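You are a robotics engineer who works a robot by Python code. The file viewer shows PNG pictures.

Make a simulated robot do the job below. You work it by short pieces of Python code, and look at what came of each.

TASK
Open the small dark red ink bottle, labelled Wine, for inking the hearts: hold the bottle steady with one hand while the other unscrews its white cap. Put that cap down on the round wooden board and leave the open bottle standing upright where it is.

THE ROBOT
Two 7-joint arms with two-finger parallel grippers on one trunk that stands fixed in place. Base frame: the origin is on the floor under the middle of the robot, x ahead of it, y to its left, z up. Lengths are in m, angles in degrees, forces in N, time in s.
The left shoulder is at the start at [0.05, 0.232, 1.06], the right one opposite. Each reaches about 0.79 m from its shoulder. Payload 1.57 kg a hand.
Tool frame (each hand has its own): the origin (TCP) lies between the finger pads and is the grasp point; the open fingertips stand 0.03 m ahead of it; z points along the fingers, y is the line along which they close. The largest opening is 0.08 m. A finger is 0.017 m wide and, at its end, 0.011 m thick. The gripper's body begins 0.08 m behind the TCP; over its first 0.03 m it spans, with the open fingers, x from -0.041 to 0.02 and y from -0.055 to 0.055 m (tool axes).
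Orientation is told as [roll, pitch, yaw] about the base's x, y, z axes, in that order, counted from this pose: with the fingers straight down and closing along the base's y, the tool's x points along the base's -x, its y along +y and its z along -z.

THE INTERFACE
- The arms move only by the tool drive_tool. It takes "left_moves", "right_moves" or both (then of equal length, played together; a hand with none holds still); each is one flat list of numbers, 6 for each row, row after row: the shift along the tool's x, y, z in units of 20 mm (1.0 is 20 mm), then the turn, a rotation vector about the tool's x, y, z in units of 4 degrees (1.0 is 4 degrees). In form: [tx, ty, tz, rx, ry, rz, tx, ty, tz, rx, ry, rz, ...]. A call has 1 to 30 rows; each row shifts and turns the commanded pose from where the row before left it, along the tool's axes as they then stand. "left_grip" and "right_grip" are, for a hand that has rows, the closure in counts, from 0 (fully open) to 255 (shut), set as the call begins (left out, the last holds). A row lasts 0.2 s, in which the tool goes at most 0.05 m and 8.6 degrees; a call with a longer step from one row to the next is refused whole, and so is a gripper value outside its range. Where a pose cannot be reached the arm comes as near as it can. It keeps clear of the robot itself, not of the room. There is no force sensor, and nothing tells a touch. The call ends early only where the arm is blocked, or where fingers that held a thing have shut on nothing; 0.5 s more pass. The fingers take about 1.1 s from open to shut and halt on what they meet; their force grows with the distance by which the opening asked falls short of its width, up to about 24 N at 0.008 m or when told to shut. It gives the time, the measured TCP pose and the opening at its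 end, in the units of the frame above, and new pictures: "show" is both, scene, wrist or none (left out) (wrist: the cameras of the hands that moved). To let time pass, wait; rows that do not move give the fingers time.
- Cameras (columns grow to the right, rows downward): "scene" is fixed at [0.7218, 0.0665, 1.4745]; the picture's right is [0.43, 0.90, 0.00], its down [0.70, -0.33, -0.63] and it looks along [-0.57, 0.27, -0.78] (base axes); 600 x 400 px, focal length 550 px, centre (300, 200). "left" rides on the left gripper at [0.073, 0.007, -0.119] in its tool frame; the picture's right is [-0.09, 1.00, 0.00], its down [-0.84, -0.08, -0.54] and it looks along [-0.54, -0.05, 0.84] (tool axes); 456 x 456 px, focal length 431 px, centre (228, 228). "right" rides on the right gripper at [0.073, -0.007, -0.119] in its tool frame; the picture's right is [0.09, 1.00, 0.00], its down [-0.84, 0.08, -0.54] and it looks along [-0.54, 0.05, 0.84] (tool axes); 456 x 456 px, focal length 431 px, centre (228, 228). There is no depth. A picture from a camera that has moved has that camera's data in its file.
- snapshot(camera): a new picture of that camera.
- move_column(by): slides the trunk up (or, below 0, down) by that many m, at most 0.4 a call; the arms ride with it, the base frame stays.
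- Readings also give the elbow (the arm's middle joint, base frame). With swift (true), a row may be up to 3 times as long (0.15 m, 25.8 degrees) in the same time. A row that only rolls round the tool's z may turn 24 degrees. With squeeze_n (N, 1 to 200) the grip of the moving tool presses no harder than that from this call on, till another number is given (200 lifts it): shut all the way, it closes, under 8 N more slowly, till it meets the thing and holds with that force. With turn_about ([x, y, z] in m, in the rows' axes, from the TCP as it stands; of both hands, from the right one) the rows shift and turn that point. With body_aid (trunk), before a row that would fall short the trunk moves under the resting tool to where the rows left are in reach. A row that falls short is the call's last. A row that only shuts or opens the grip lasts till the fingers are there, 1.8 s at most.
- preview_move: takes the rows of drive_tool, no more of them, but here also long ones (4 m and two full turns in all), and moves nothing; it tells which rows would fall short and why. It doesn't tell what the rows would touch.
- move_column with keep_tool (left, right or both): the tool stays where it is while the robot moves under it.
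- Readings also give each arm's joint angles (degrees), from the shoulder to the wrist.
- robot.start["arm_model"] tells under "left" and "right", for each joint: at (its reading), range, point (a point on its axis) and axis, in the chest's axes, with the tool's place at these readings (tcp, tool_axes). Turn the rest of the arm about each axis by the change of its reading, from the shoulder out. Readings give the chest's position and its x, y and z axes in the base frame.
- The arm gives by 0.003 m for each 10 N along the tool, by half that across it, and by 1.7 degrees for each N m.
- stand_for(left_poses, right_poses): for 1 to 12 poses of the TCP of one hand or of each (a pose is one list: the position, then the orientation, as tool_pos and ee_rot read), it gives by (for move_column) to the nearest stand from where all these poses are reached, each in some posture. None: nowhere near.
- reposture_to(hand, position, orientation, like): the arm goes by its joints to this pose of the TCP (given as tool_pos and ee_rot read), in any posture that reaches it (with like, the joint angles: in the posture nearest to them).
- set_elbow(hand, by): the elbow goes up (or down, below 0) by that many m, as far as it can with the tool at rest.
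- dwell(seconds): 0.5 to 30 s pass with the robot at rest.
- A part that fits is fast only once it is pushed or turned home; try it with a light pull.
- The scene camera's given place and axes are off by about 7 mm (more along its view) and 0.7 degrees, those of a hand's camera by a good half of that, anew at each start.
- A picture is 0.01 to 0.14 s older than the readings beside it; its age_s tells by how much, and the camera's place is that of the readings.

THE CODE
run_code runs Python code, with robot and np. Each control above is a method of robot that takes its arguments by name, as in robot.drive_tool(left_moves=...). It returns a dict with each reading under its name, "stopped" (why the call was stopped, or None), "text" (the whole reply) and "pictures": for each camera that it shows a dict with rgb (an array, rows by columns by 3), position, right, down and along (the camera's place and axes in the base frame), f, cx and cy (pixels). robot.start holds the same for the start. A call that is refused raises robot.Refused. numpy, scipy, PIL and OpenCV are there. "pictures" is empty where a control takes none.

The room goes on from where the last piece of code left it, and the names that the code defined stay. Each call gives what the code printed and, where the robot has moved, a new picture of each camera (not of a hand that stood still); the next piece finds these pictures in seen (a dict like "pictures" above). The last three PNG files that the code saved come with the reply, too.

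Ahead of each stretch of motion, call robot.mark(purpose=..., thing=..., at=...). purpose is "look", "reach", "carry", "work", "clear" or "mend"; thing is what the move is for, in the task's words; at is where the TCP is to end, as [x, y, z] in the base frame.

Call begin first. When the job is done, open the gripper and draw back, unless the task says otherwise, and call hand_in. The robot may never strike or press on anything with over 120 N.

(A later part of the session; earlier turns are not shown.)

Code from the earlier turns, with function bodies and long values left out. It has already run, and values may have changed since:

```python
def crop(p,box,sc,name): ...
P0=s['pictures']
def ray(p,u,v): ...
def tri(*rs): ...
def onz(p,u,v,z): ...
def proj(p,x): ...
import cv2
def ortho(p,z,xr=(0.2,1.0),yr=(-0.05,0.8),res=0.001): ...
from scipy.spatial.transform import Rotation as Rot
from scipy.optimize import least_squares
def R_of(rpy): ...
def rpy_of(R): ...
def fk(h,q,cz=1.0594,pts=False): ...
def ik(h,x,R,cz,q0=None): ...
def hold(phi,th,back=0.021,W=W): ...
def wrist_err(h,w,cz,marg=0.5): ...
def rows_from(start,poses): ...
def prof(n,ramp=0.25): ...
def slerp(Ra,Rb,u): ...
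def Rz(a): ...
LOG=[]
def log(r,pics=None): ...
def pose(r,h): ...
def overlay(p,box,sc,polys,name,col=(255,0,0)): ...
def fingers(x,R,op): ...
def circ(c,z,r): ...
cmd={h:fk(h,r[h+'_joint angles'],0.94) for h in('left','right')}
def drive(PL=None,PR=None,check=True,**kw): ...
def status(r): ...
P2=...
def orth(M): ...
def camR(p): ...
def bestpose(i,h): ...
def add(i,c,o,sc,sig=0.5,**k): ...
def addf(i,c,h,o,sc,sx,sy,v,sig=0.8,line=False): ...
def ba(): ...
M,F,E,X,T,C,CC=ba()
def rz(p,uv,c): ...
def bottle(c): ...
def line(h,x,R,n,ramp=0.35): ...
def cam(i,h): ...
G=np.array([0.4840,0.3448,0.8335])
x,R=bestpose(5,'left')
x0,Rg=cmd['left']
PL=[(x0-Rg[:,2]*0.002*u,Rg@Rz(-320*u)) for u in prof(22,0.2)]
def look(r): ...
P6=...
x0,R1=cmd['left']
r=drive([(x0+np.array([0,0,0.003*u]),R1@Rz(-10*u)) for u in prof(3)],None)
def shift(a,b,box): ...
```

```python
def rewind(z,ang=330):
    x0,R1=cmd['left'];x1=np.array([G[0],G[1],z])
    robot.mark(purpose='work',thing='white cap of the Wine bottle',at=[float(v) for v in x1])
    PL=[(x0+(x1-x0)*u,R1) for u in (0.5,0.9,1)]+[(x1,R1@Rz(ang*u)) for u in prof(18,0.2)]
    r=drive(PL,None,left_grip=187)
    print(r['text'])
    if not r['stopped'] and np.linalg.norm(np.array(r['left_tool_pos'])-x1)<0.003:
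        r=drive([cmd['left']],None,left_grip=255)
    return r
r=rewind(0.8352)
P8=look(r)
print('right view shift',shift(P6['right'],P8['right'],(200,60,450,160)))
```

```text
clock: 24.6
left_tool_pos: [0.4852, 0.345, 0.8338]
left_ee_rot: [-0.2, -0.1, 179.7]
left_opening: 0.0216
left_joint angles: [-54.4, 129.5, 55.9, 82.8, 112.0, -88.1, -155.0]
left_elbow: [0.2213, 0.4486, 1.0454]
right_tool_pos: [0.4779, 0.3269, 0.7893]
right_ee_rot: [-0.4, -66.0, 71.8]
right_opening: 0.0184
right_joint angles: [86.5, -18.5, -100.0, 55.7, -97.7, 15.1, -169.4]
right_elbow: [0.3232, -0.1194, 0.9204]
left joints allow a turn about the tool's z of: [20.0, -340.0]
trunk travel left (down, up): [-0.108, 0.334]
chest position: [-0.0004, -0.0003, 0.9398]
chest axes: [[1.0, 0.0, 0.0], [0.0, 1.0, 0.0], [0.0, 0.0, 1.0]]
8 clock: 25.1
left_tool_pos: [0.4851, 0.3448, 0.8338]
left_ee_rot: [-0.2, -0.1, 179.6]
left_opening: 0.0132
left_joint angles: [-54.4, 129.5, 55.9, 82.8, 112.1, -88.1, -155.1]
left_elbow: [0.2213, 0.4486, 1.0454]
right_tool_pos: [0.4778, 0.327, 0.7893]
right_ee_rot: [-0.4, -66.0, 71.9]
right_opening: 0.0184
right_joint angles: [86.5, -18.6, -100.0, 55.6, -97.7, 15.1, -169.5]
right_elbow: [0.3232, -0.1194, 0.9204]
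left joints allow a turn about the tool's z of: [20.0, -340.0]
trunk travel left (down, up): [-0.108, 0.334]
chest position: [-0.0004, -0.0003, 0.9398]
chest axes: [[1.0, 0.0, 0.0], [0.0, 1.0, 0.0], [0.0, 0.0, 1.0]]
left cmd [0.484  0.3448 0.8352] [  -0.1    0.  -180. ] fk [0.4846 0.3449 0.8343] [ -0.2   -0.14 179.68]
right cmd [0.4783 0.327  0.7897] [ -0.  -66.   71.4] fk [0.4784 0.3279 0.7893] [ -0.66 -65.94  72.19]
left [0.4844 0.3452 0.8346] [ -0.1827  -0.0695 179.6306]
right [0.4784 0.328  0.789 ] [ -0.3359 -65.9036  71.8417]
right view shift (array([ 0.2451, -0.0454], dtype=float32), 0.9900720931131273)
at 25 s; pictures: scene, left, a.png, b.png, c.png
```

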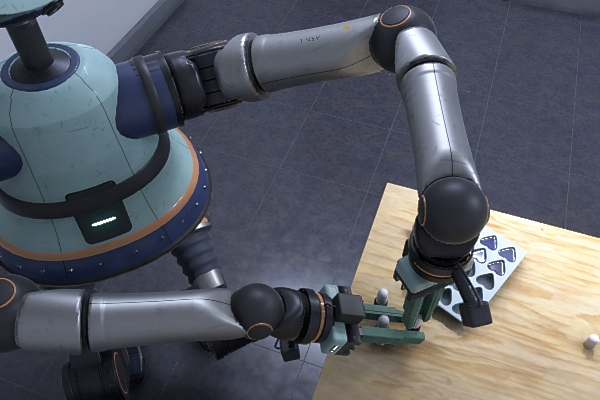

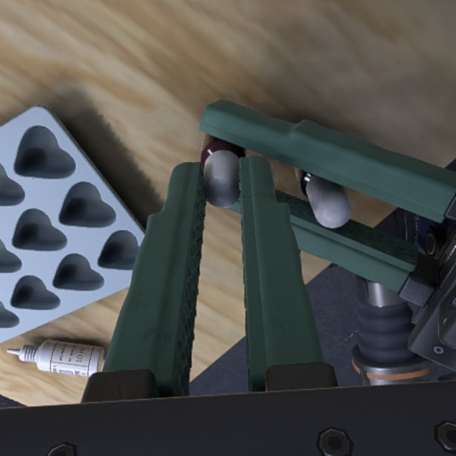

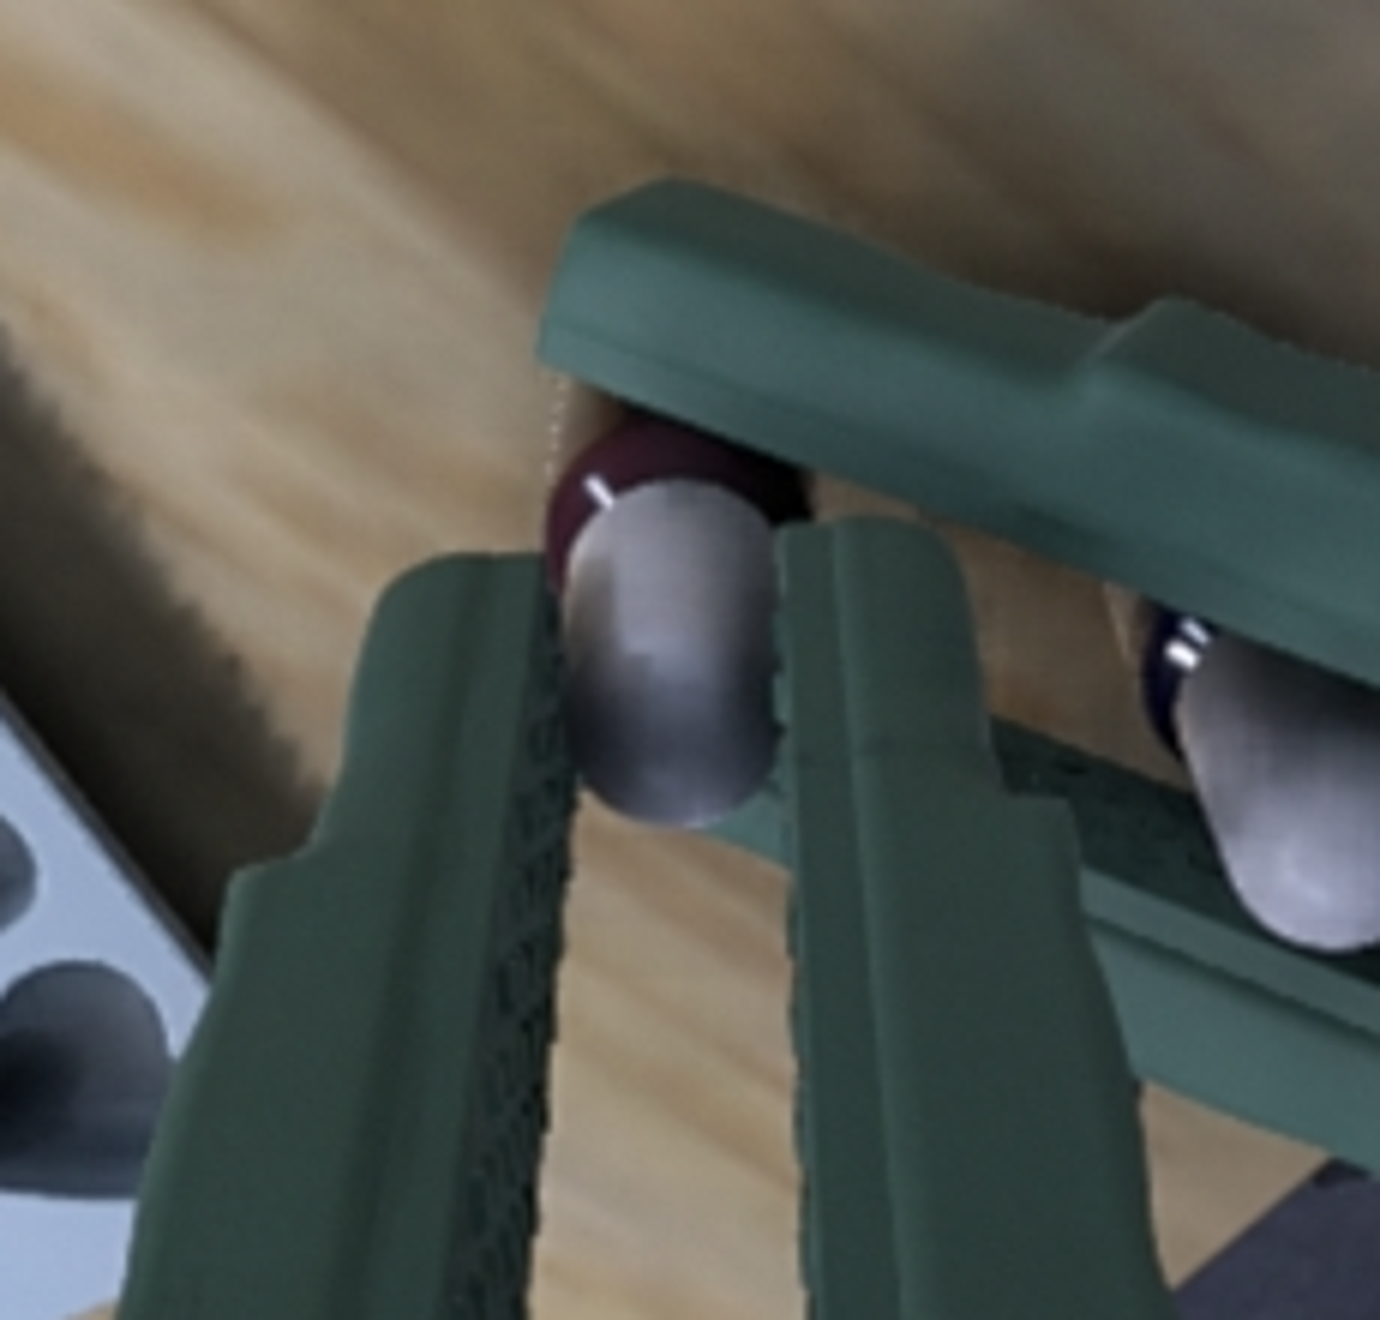

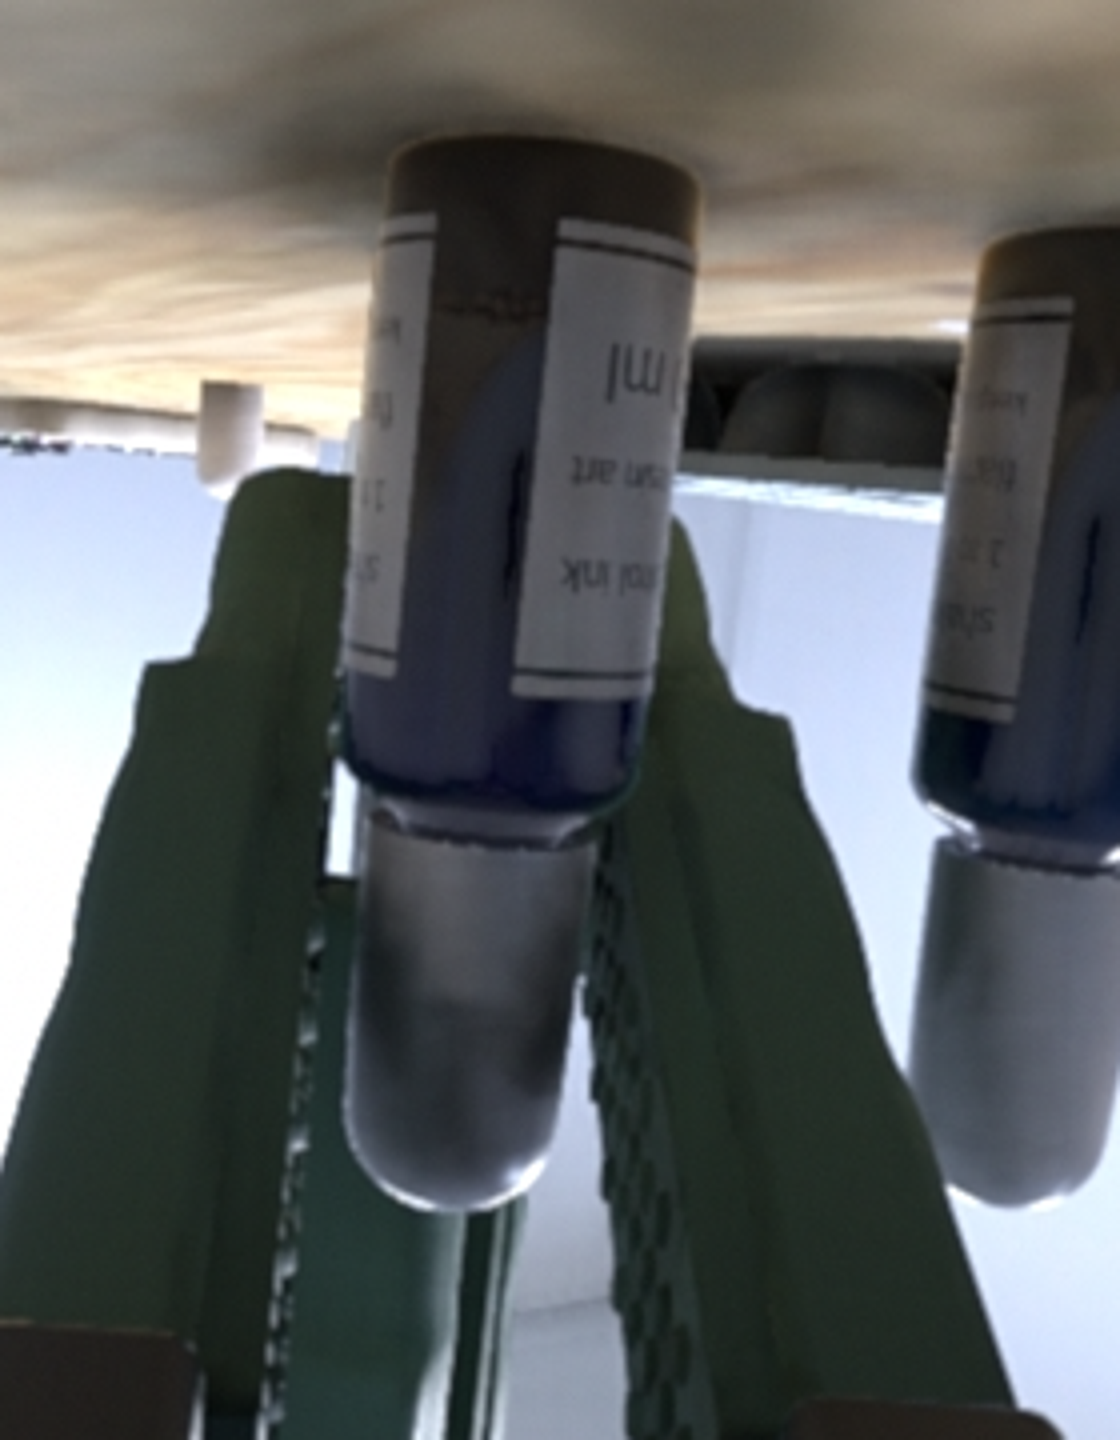

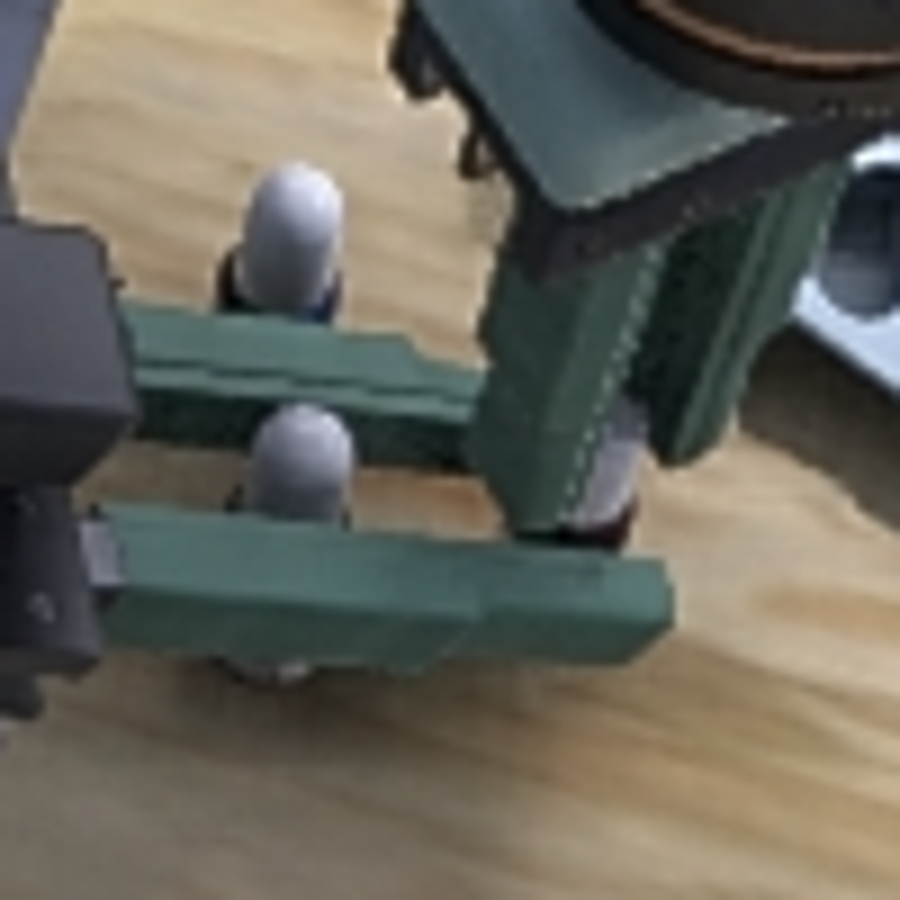

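```python
def stroke():
    x0,Rg=cmd['left']
    robot.mark(purpose='work',thing='white cap of the Wine bottle',at=[float(v) for v in x0+[0,0,0.004]])
    us=prof(21,0.2)
    return drive([(x0-Rg[:,2]*(0.002*u+0.002*max(0,(k-12)/8)),Rg@Rz(-328*u)) for k,u in enumerate(us)],None)
r=stroke()
if r:
    P9=look(r)
    print('right view shift',shift(P8['right'],P9['right'],(200,60,450,160)))
```

```text
9 clock: 29.7
left_tool_pos: [0.4833, 0.3455, 0.8393]
left_ee_rot: [0.1, -0.1, 148.2]
left_opening: 0.0132
left_joint angles: [-39.7, 140.8, 28.1, 82.4, 131.2, -75.5, 164.8]
left_elbow: [0.2117, 0.4114, 1.1069]
right_tool_pos: [0.4778, 0.3269, 0.7893]
right_ee_rot: [-0.4, -66.0, 71.8]
right_opening: 0.0184
right_joint angles: [86.6, -18.5, -100.0, 55.7, -97.7, 15.1, -169.4]
right_elbow: [0.3195, -0.1202, 0.922]
left joints allow a turn about the tool's z of: [340.0, -10.0]
trunk travel left (down, up): [-0.108, 0.334]
chest position: [0.0004, 0.0004, 0.9398]
chest axes: [[1.0, 0.0, 0.0001], [0.0, 1.0, 0.0], [-0.0001, 0.0, 1.0]]
left cmd [0.484  0.3448 0.8392] [ -0.08  -0.05 148.  ] fk [0.4843 0.3448 0.8395] [  0.18  -0.09 148.14]
right cmd [0.4783 0.327  0.7897] [ -0.  -66.   71.4] fk [0.4789 0.3274 0.7899] [ -0.63 -65.97  72.12]
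left [0.4838 0.345  0.8392] [  0.1768  -0.099  148.2006]
right [0.4785 0.3279 0.789 ] [ -0.327  -65.9063  71.7795]
right view shift (array([-0.21  ,  0.0943], dtype=float32), 0.988027925070125)
at 30 s; pictures: scene, left, a.png, b.png, c.png
```

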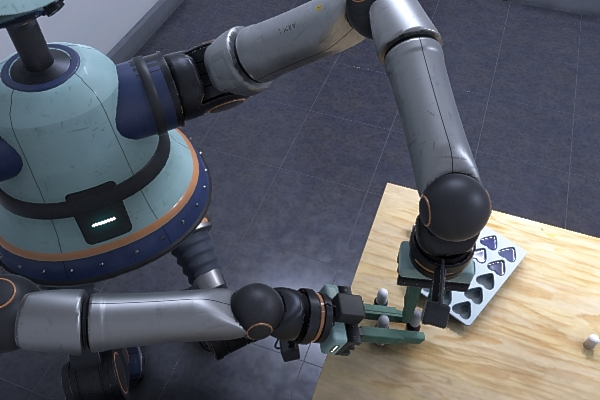

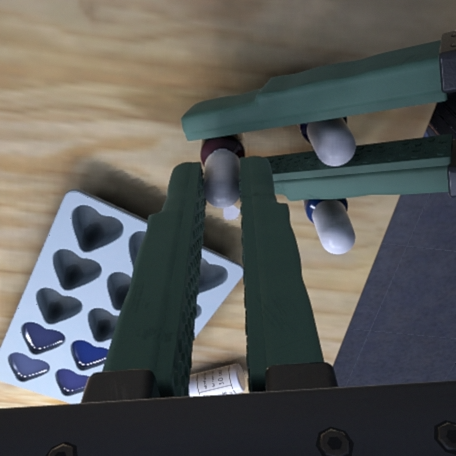

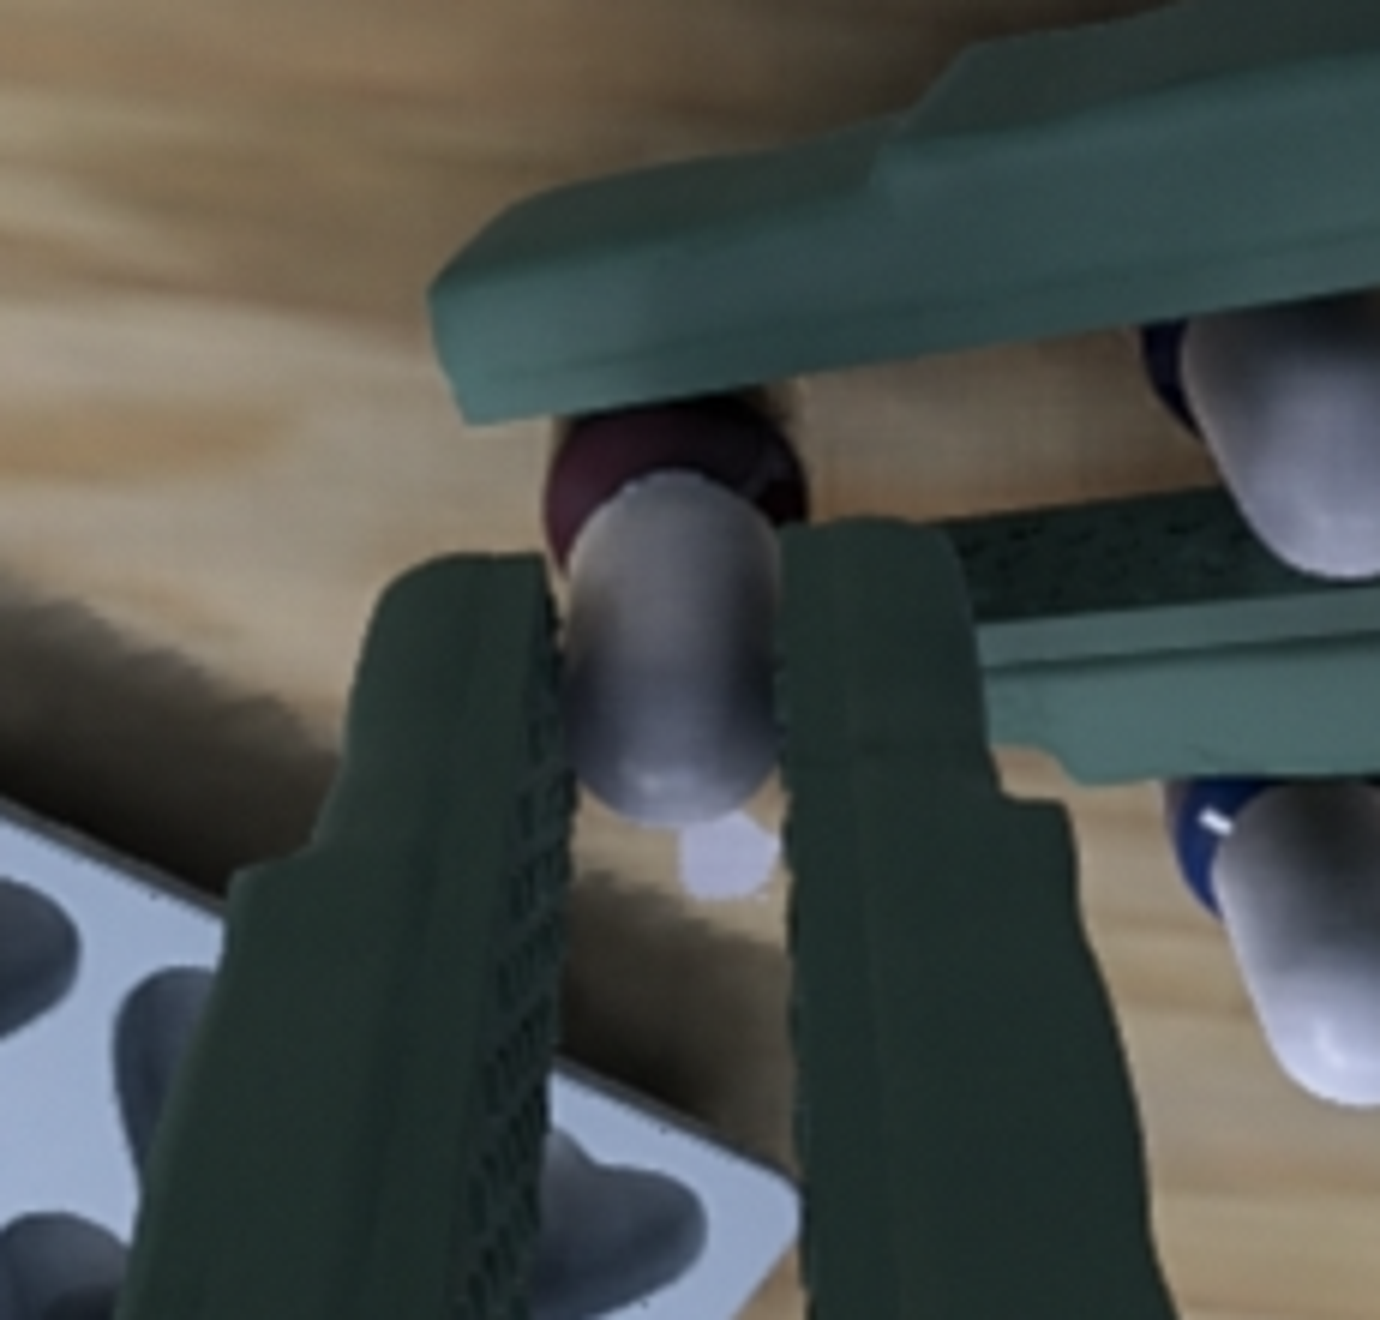

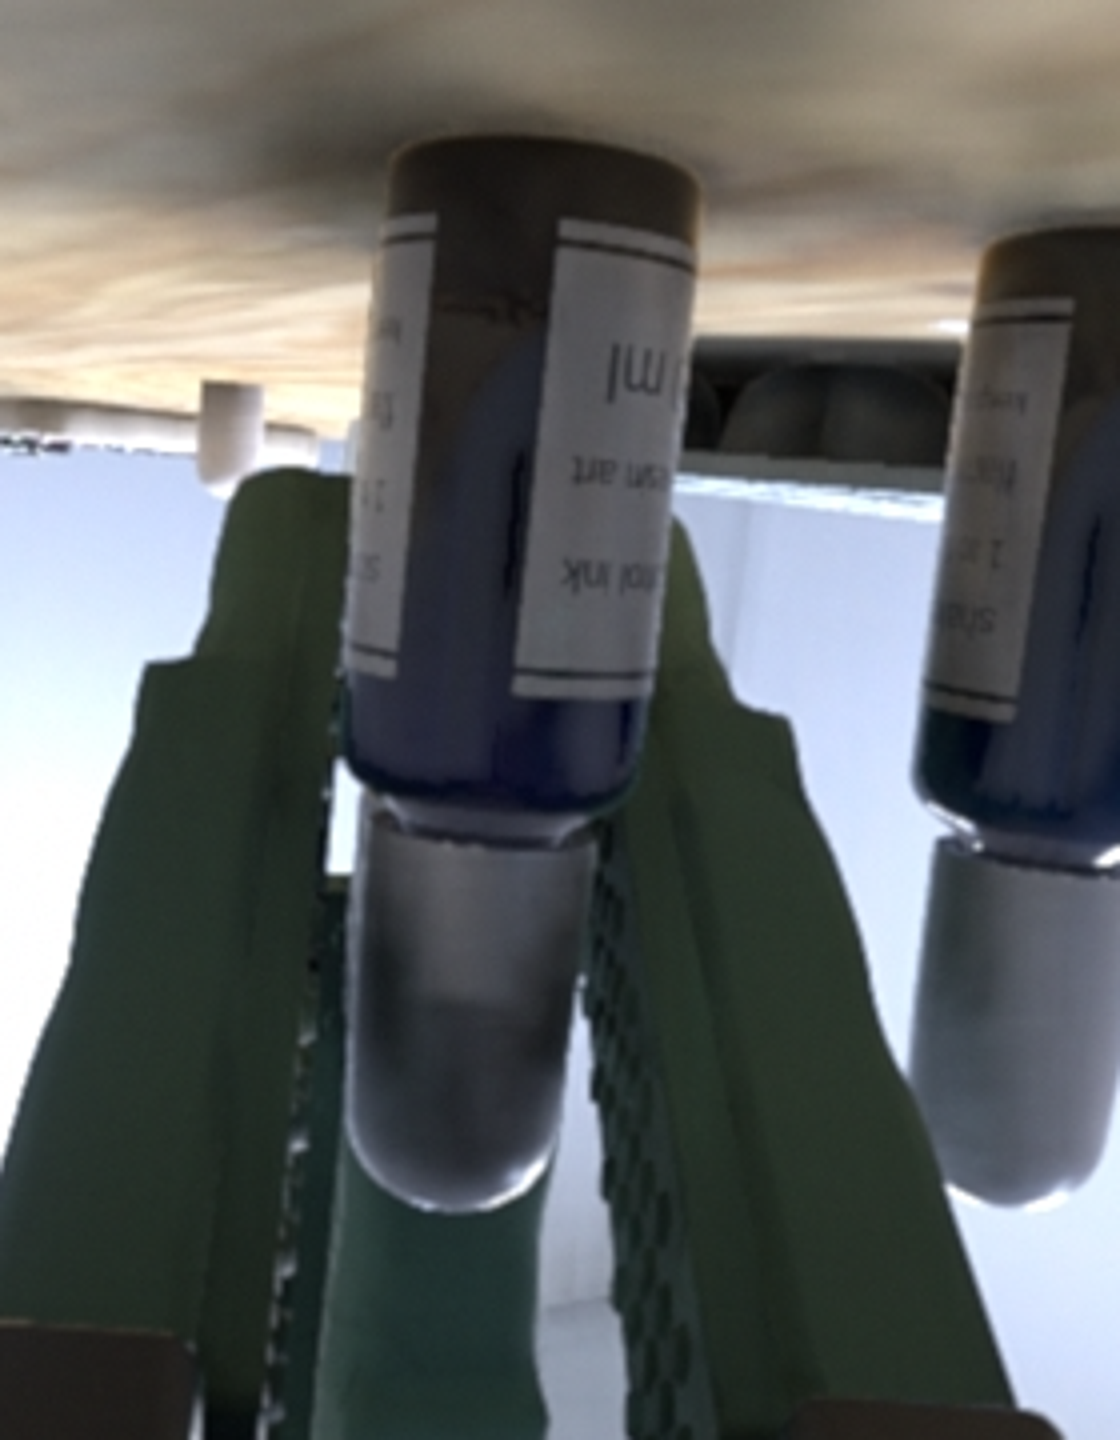

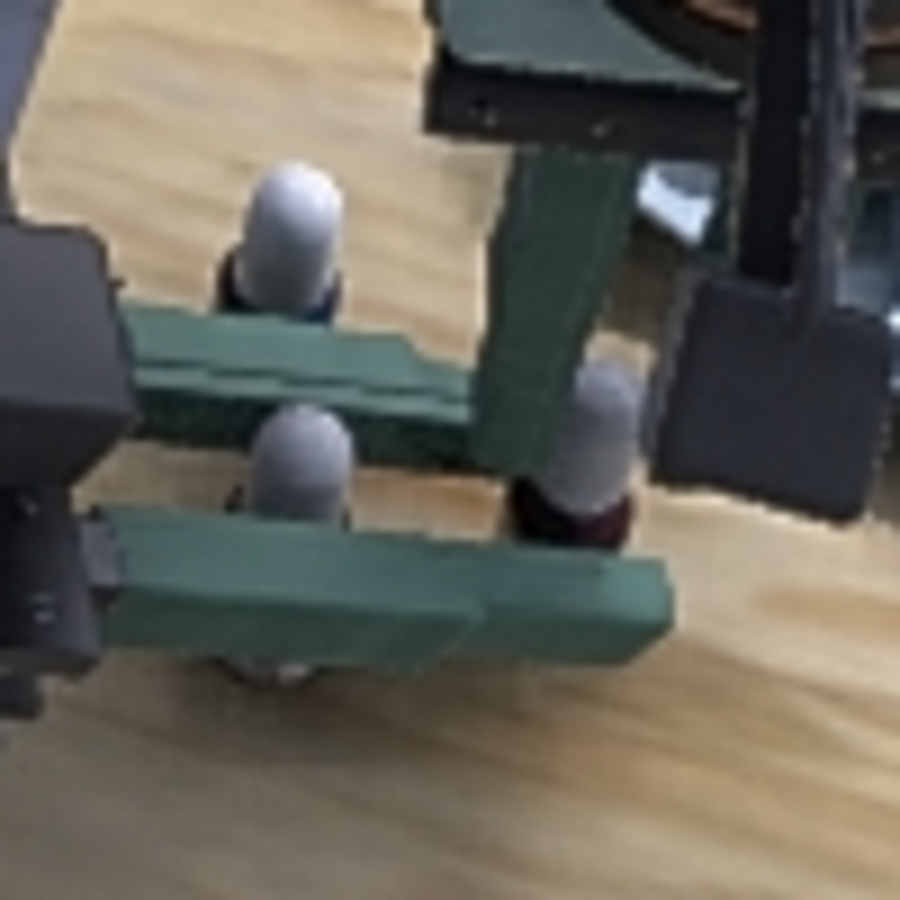

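```python
def refine(p,pts,ctr):
    from scipy.ndimage import map_coordinates,gaussian_filter
    im=gaussian_filter(np.asarray(p['rgb']).astype(float)[...,2],0.7);out=[]
    pts=np.array(pts,float)
    for k,q in enumerate(pts):
        t=pts[min(k+1,len(pts)-1)]-pts[max(k-1,0)];t/=np.linalg.norm(t);n=np.array([t[1],-t[0]])
        if n@(q-ctr)<0:n=-n
        ss=np.arange(-2.5,2.51,0.1)
        v=sum(map_coordinates(im,[(q[1]+a*t[1]+ss*n[1]-.5),(q[0]+a*t[0]+ss*n[0]-.5)],order=3,mode='nearest') for a in(-1,0,1))
        out.append(q+n*ss[np.argmin(np.gradient(v))])
    return out
SIL=[(cam(0,'left'),refine(P0['left'],np.array([(258,1020),(290,1075),(350,1135),(420,1173),(460,1185),(660,1175),(720,1140),(775,1080),(800,1020)])/3,np.array([175,330]))),
     (cam(0,'right'),refine(P0['right'],np.array([(770,1110),(820,1165),(900,1213),(1000,1232),(1100,1224),(1200,1187)])/3,np.array([350,340]))),
     (cam(2,'right'),refine(P2['right'],np.array([(25,592),(100,540),(170,440),(213,320)])/8,np.array([0,30])))]
RS=[ray(p,*q) for p,L in SIL for q in L]
aa=np.linspace(0,2*np.pi,4000)
for rho in(0.003,0.006,0.009):
    def f(v):
        c=np.stack([v[0]+(v[2]-rho)*np.cos(aa),v[1]+(v[2]-rho)*np.sin(aa),np.full_like(aa,v[3]-rho)],1);o_=[]
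        for o,d in RS:
            q=o+d*(v[3]-rho-o[2])/d[2];sg=np.sign(np.linalg.norm(q[:2]-v[:2])-(v[2]-rho))
            o_.append((sg*np.linalg.norm(np.cross(c-o,d),axis=1).min()-rho)*1000)
        return o_
    so=least_squares(f,[0.71,0.27,0.13,0.77],x_scale=0.001);print(rho,so.x,np.round(so.fun,1))
for xx in(0.61,0.615,0.62,0.625,0.63):
  for tilt in(0,3):
    Rt=Rot.from_euler('y',-tilt,degrees=True).as_matrix()@R_of([0,0,148])
    PL=[(cmd['left'][0]+[0,0,0.04],cmd['left'][1]),(np.array([xx-0.005,0.27,0.85]),Rt),(np.array([xx,0.27,0.81]),Rt)]
    print(xx,tilt,robot.preview_move(left_moves=rows_from(cmd['left'],PL))['text'][:170])
```

```text
0.003 [0.7113 0.2695 0.1314 0.772 ] [-1.3 -1.7 -1.  -1.3 -0.9  2.5 -1.9 -2.6 -0.9  2.   0.6  1.3  1.8  1.4
  0.9  1.1 -0.2 -0.8  2.3]
0.006 [0.7114 0.2694 0.1314 0.7736] [-1.1 -1.7 -1.1 -1.5 -1.1  2.5 -1.8 -2.3 -0.7  2.1  0.7  1.2  1.5  1.2
  0.7  0.9 -0.1 -0.5  1.8]
0.009 [0.7114 0.2693 0.1316 0.7751] [-1.  -1.6 -1.2 -1.6 -1.3  2.5 -1.7 -2.1 -0.7  2.1  0.8  1.2  1.4  1.
  0.6  0.8  0.1 -0.3  1.3]
0.61 0 left hand would fall short: row 2, 3 (row 2: joint 1, 2 at its end (1 is at the shoulder); short by 0.054 m and 0.0 degrees; another posture of the arm reaches the last p
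0.61 3 left hand would fall short: row 2, 3 (row 2: joint 1, 2 at its end (1 is at the shoulder); short by 0.046 m and 1.0 degrees; another posture of the arm reaches the last p
0.615 0 left hand would fall short: row 2, 3 (row 2: joint 1, 2 at its end (1 is at the shoulder); short by 0.059 m and 0.0 degrees; another posture of the arm reaches the last p
0.615 3 left hand would fall short: row 2, 3 (row 2: joint 1, 2 at its end (1 is at the shoulder); short by 0.051 m and 1.0 degrees; another posture of the arm reaches the last p
0.62 0 left hand would fall short: row 2, 3 (row 2: joint 1, 2 at its end (1 is at the shoulder); short by 0.063 m and 0.0 degrees; another posture of the arm reaches the last p
0.62 3 left hand would fall short: row 2, 3 (row 2: joint 1, 2 at its end (1 is at the shoulder); short by 0.056 m and 1.0 degrees; another posture of the arm reaches the last p
0.625 0 left hand would fall short: row 2, 3 (row 2: joint 1, 2 at its end (1 is at the shoulder); short by 0.068 m and 0.0 degrees; another posture of the arm reaches the last p
0.625 3 left hand would fall short: row 2, 3 (row 2: joint 1, 2 at its end (1 is at the shoulder); short by 0.061 m and 1.0 degrees; another posture of the arm reaches the last p
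0.63 0 left hand would fall short: row 2, 3 (row 2: joint 1, 2 at its end (1 is at the shoulder); short by 0.072 m and 0.0 degrees; the last pose is in reach with the trunk move
0.63 3 left hand would fall short: row 2, 3 (row 2: joint 1, 2 at its end (1 is at the shoulder); short by 0.066 m and 1.0 degrees; another posture of the arm reaches the last p
at 30 s; pictures: scene
```

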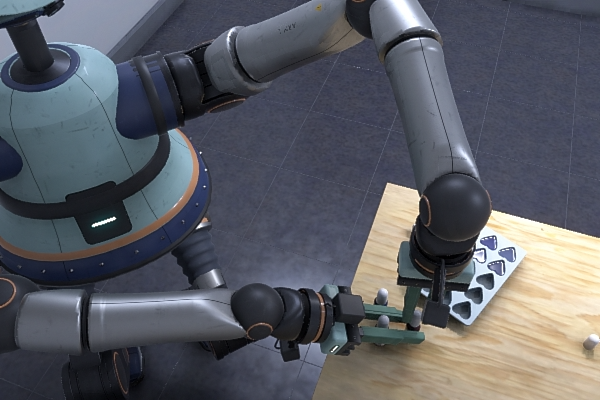

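```python
def Ry(a): return Rot.from_euler('y',a,degrees=True).as_matrix()
x0,Rg=cmd['left'];D=np.array([0.484,0.345,0.8135])
for tilt in(25,30,35):
  Rt=Rg@Ry(tilt);print(tilt,Rt[:,2],rpy_of(Rt))
  for B in([0.63,0.295],[0.645,0.29],[0.66,0.285]):
    off=-Rt[:,2]*0.0215
    PL=[(D+off,Rt),(D+off+[0,0,0.04],Rt),(np.array([B[0]-0.005,B[1],0.83])+off,Rt),(np.array([B[0],B[1],0.792])+off,Rt)]
    q=np.array(r['left_joint angles'])
    for x,R in PL:q,e=ik('left',x,R,0.94,q)
    print('  ',B,q.round(),round(e,1),robot.preview_move(left_moves=rows_from(cmd['left'],PL))['text'][:140])
```

```text
25 [ 0.3584 -0.2224 -0.9067] [ -0.0935  24.947  147.9605]
   [0.63, 0.295] [-59. 144.  41.  64. 136. -54. 157.] 0.0 every row is in reach
   [0.645, 0.29] [-64. 146.  47.  58. 133. -57. 157.] 0.0 every row is in reach
   [0.66, 0.285] [-65. 146.  49.  57. 131. -57. 157.] 10.7 left hand would fall short: row 4 (row 4: joint 1, 2 at its end (1 is at the shoulder); short by 0.029 m and 0.0 degrees; another posture of
30 [ 0.424  -0.2634 -0.8665] [ -0.0979  29.947  147.9511]
   [0.63, 0.295] [-59. 140.  43.  69. 133. -48. 158.] 0.0 every row is in reach
   [0.645, 0.29] [-61. 143.  43.  64. 136. -49. 156.] 0.0 every row is in reach
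   [0.66, 0.285] [-64. 146.  45.  58. 137. -51. 154.] 0.0 every row is in reach
35 [ 0.4864 -0.3025 -0.8197] [ -0.1035  34.947  147.9407]
   [0.63, 0.295] [-60. 135.  46.  74. 129. -43. 159.] 0.0 every row is in reach
   [0.645, 0.29] [-64. 136.  52.  69. 126. -46. 159.] 0.0 every row is in reach
   [0.66, 0.285] [-65. 141.  50.  63. 132. -46. 155.] 0.0 every row is in reach
at 30 s; pictures: scene
```

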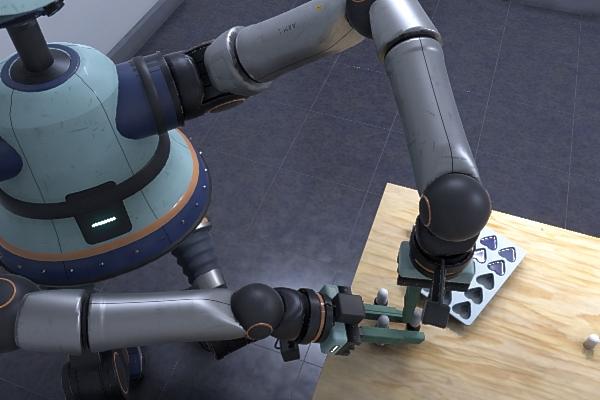

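```python
x0,Rg=cmd['left']
Rt=Rg@Ry(30)
D=np.array([0.4840,0.3449,0.8140])
robot.mark(purpose='reach',thing='white cap of the Wine bottle',at=[float(v) for v in D-Rt[:,2]*0.0215])
x1=x0-[0,0,0.0025]
r=drive([(x1,Rg)],None)
D0=x1+Rg[:,2]*0.0215
PL=[(x1,Rg)]*2
for u in prof(6,0.3):
    R=Rg@Ry(30*u);PL.append((D0+(D-D0)*u-R[:,2]*0.0215,R))
r=drive(PL,None,left_grip=189)
if r:
    P10=look(r)
    print('right view shift',shift(P8['right'],P10['right'],(200,60,450,160)))
```

```text
10 clock: 32.5
left_tool_pos: [0.4756, 0.3497, 0.8326]
left_ee_rot: [0.1, 30.1, 148.1]
left_opening: 0.02
left_joint angles: [-23.1, 114.0, 21.9, 104.8, 116.7, -51.9, 168.1]
left_elbow: [0.1189, 0.4985, 1.0462]
right_tool_pos: [0.4779, 0.3268, 0.7893]
right_ee_rot: [-0.4, -66.0, 71.8]
right_opening: 0.0184
right_joint angles: [86.6, -18.5, -100.0, 55.7, -97.6, 15.1, -169.4]
right_elbow: [0.3195, -0.1202, 0.922]
left joints allow a turn about the tool's z of: [340.0, -30.0]
trunk travel left (down, up): [-0.108, 0.334]
chest position: [0.0004, 0.0004, 0.9397]
chest axes: [[1.0, 0.0, 0.0], [0.0, 1.0, 0.0], [0.0, 0.0, 1.0]]
left cmd [0.4749 0.3506 0.8326] [ -0.1   29.95 147.95] fk [0.4751 0.3505 0.8334] [  0.03  30.29 148.  ]
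right cmd [0.4783 0.327  0.7897] [ -0.  -66.   71.4] fk [0.4788 0.3274 0.7898] [ -0.39 -65.96  71.89]
left [0.4751 0.3505 0.8324] [  0.0797  30.1153 148.1555]
right [0.4785 0.3279 0.789 ] [ -0.3159 -65.9056  71.7668]
right view shift (array([-0.1343,  0.096 ], dtype=float32), 0.9858937562720119)
at 32 s; pictures: scene, left, a.png, b.png, c.png
```

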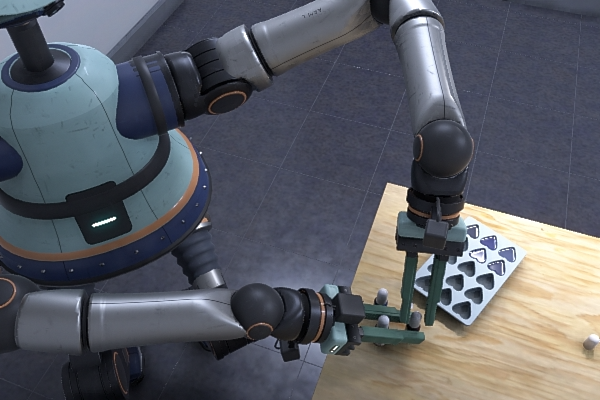

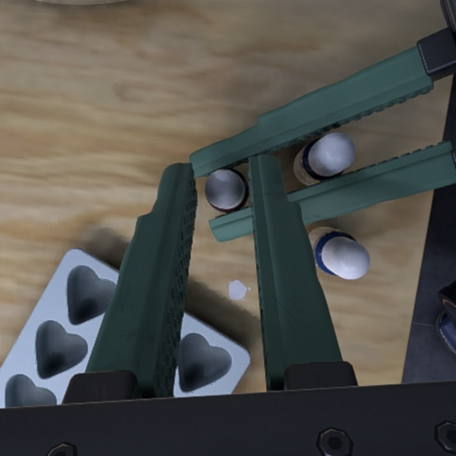

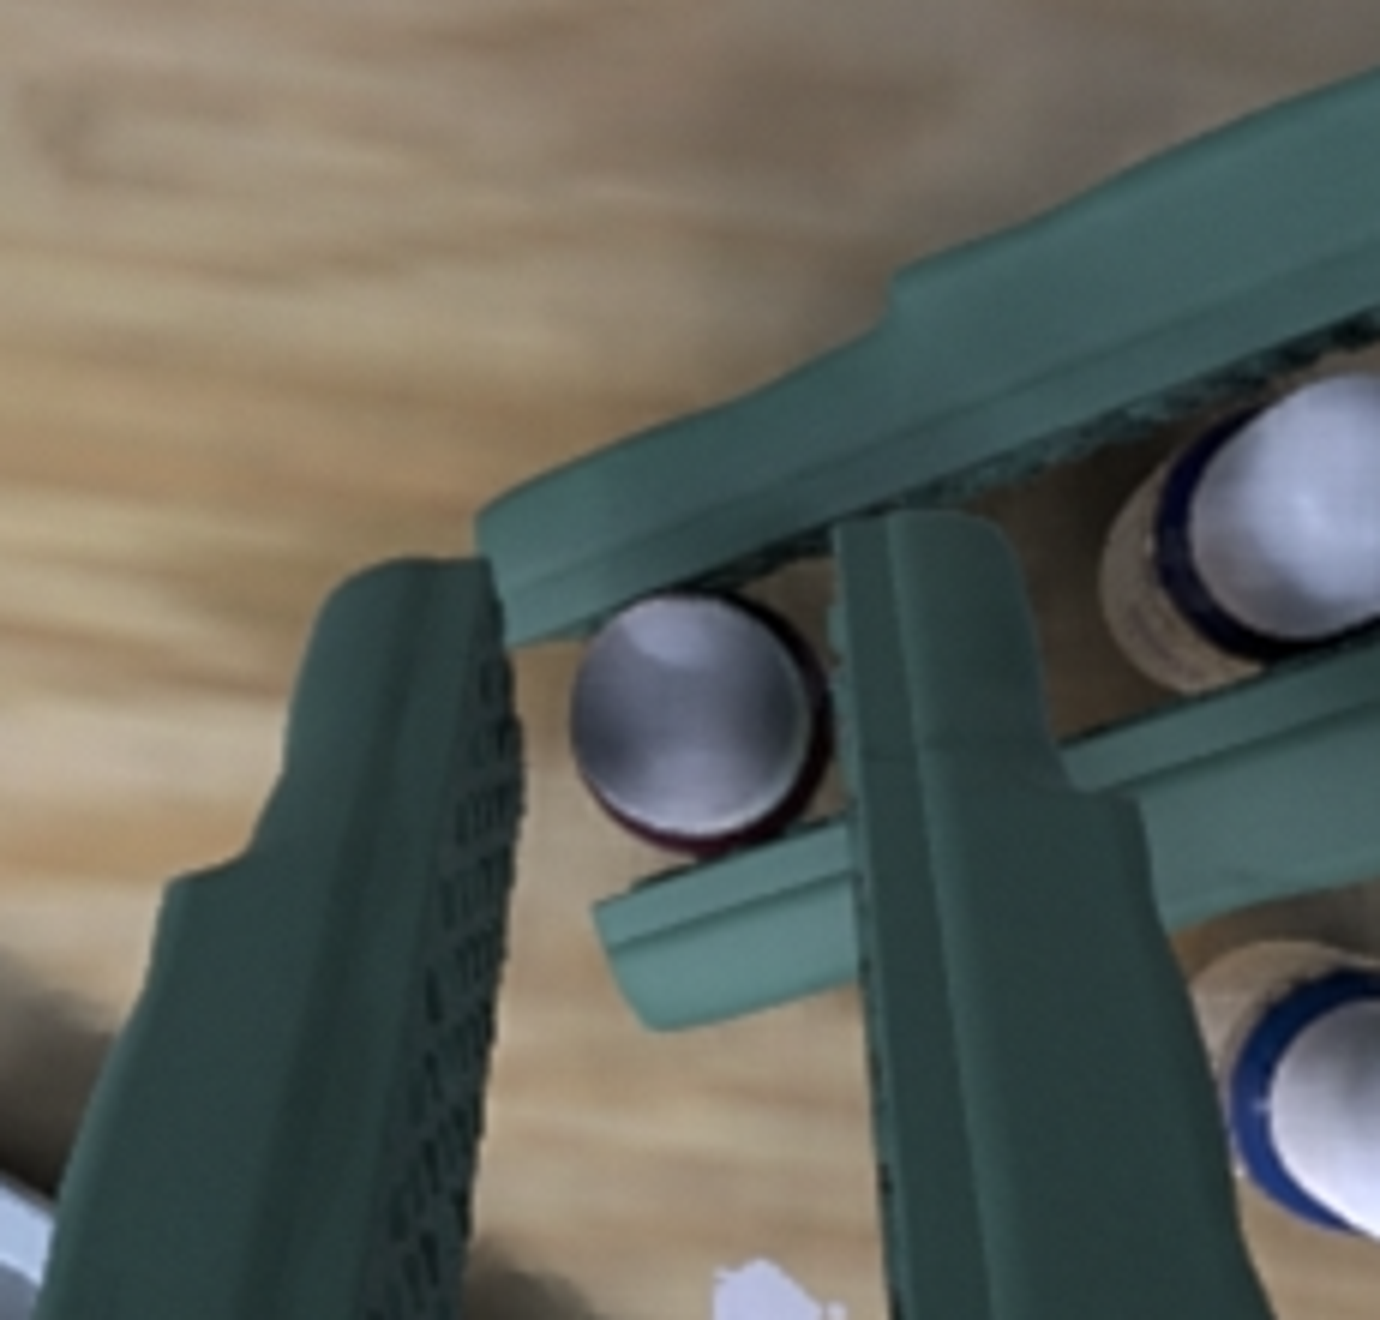

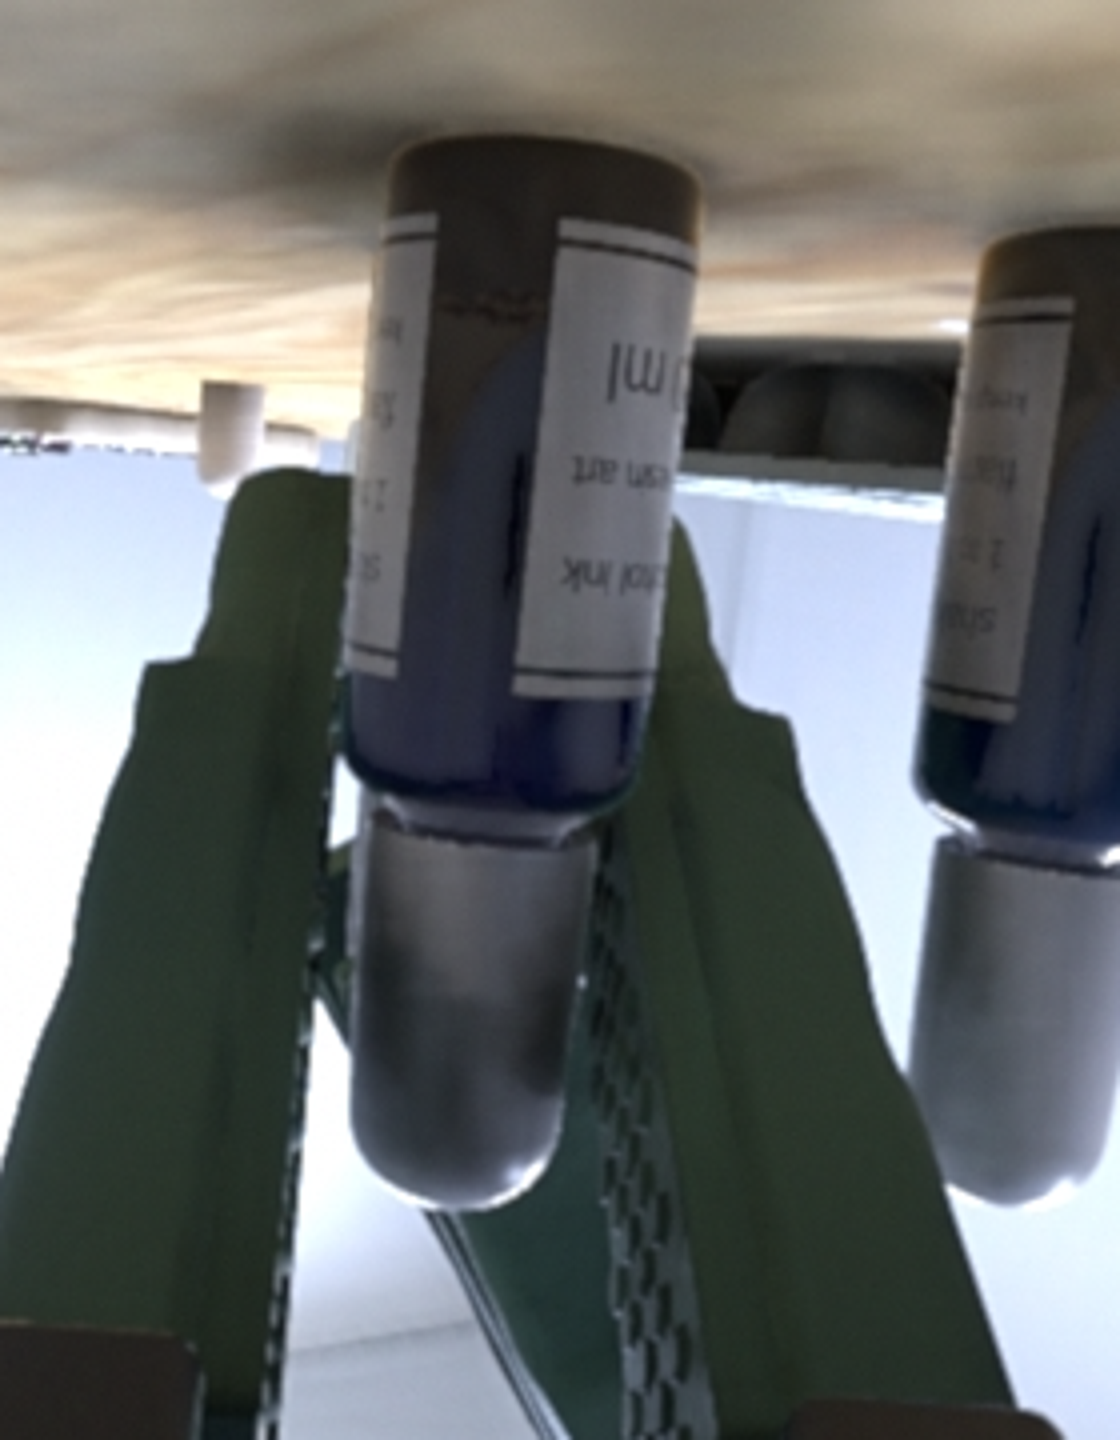

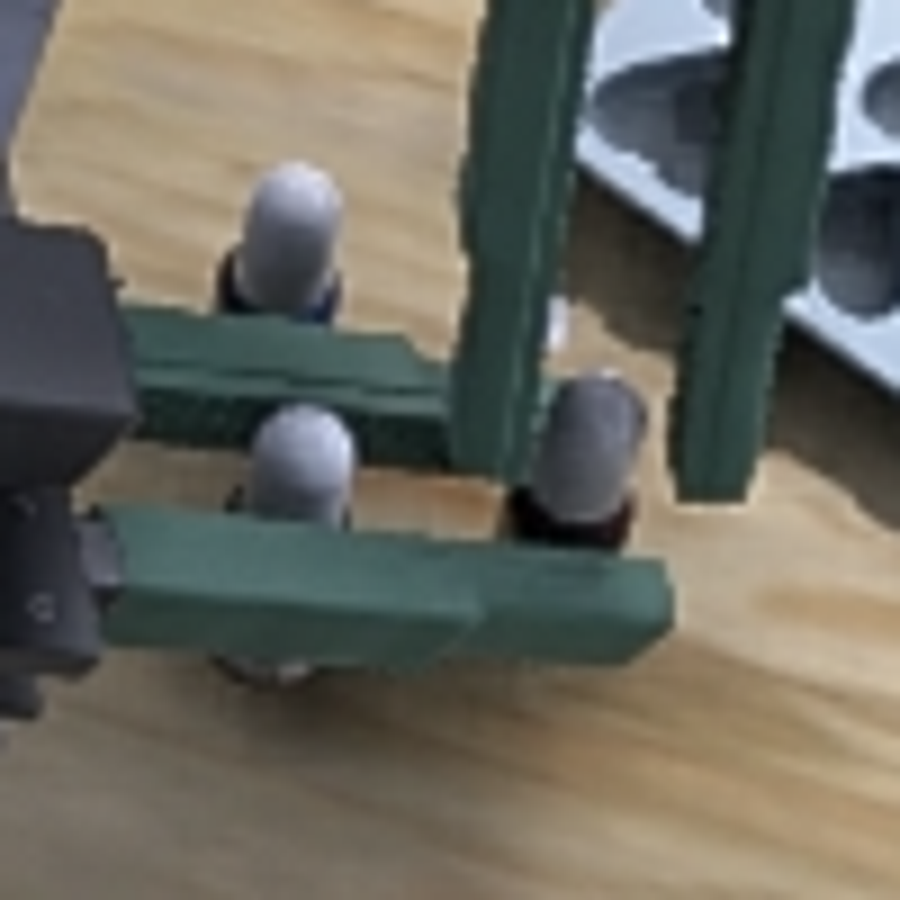

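```python
x0,Rt=cmd['left']
r=drive([(x0,Rt)],None,left_grip=255);print(r['left_opening'])
B=np.array([0.645,0.29,0.774]);off=-Rt[:,2]*0.0215*[1,1,0]+[0,0,0.039]
robot.mark(purpose='carry',thing='white cap to the round wooden board',at=[float(v) for v in B+off])
r=drive([(x0+[0,0,0.002],Rt),(x0+[0,0,0.005],Rt)],None)
sh=shift(P10['right'],robot.snapshot(camera='right')['pictures']['right'],(200,60,450,160));print(sh,r['left_tool_pos'],r['left_opening'])
def curve(pts,n,ramp=0.3):
    from scipy.interpolate import BSpline
    pts=np.array(pts,float);k=min(2,len(pts)-1);m=len(pts)
    t=np.r_[[0]*k,np.linspace(0,1,m-k+1),[1]*k];Q=BSpline(t,pts,k)(np.linspace(0,1,500))
    L=np.r_[0,np.cumsum(np.linalg.norm(np.diff(Q,axis=0),axis=1))];L/=L[-1]
    return [np.array([np.interp(u,L,Q[:,j]) for j in range(3)]) for u in prof(n,ramp)]
if abs(sh[0][1])<1.5 and r['left_opening']>0.011:
    x1=cmd['left'][0]
    PL=[(x,Rt) for x in curve([x1,x1+[0,0,0.015],x1+[0,0,0.05],B+off+[0,0,0.06],B+off+[0,0,0.012]],20,0.35)]
    r2=drive(PL,None);r=r2 or r
P11=look(r)
print('right view shift',shift(P8['right'],P11['right'],(200,60,450,160)))
```

```text
0.0133
(array([-0.0868,  0.0696], dtype=float32), 0.9993468208008016) [0.4748, 0.3513, 0.8367] 0.0132
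11 clock: 38.2
left_tool_pos: [0.6351, 0.2953, 0.8244]
left_ee_rot: [0.1, 30.1, 148.1]
left_opening: 0.0132
left_joint angles: [-59.0, 143.7, 41.6, 63.2, 138.2, -50.2, 154.8]
left_elbow: [0.2663, 0.3964, 1.0535]
right_tool_pos: [0.4779, 0.3269, 0.7893]
right_ee_rot: [-0.4, -66.0, 71.8]
right_opening: 0.0184
right_joint angles: [86.6, -18.5, -100.0, 55.7, -97.7, 15.1, -169.4]
right_elbow: [0.3195, -0.1202, 0.922]
left joints allow a turn about the tool's z of: [330.0, -20.0]
trunk travel left (down, up): [-0.108, 0.334]
chest position: [0.0004, 0.0004, 0.9397]
chest axes: [[1.0, 0.0, 0.0], [0.0, 1.0, 0.0], [0.0, 0.0, 1.0]]
left cmd [0.6359 0.2957 0.825 ] [ -0.1   29.95 147.95] fk [0.6357 0.2951 0.8249] [  0.1   30.19 148.13]
right cmd [0.4783 0.327  0.7897] [ -0.  -66.   71.4] fk [0.4789 0.3274 0.7898] [ -0.63 -65.97  72.12]
left [0.6355 0.2955 0.8245] [  0.1335  30.1073 148.1149]
right [0.4785 0.3279 0.789 ] [ -0.3291 -65.9095  71.7814]
right view shift (array([-0.0711,  0.0957], dtype=float32), 0.9891190166777055)
at 38 s; pictures: scene, left, a.png, b.png, c.png
```

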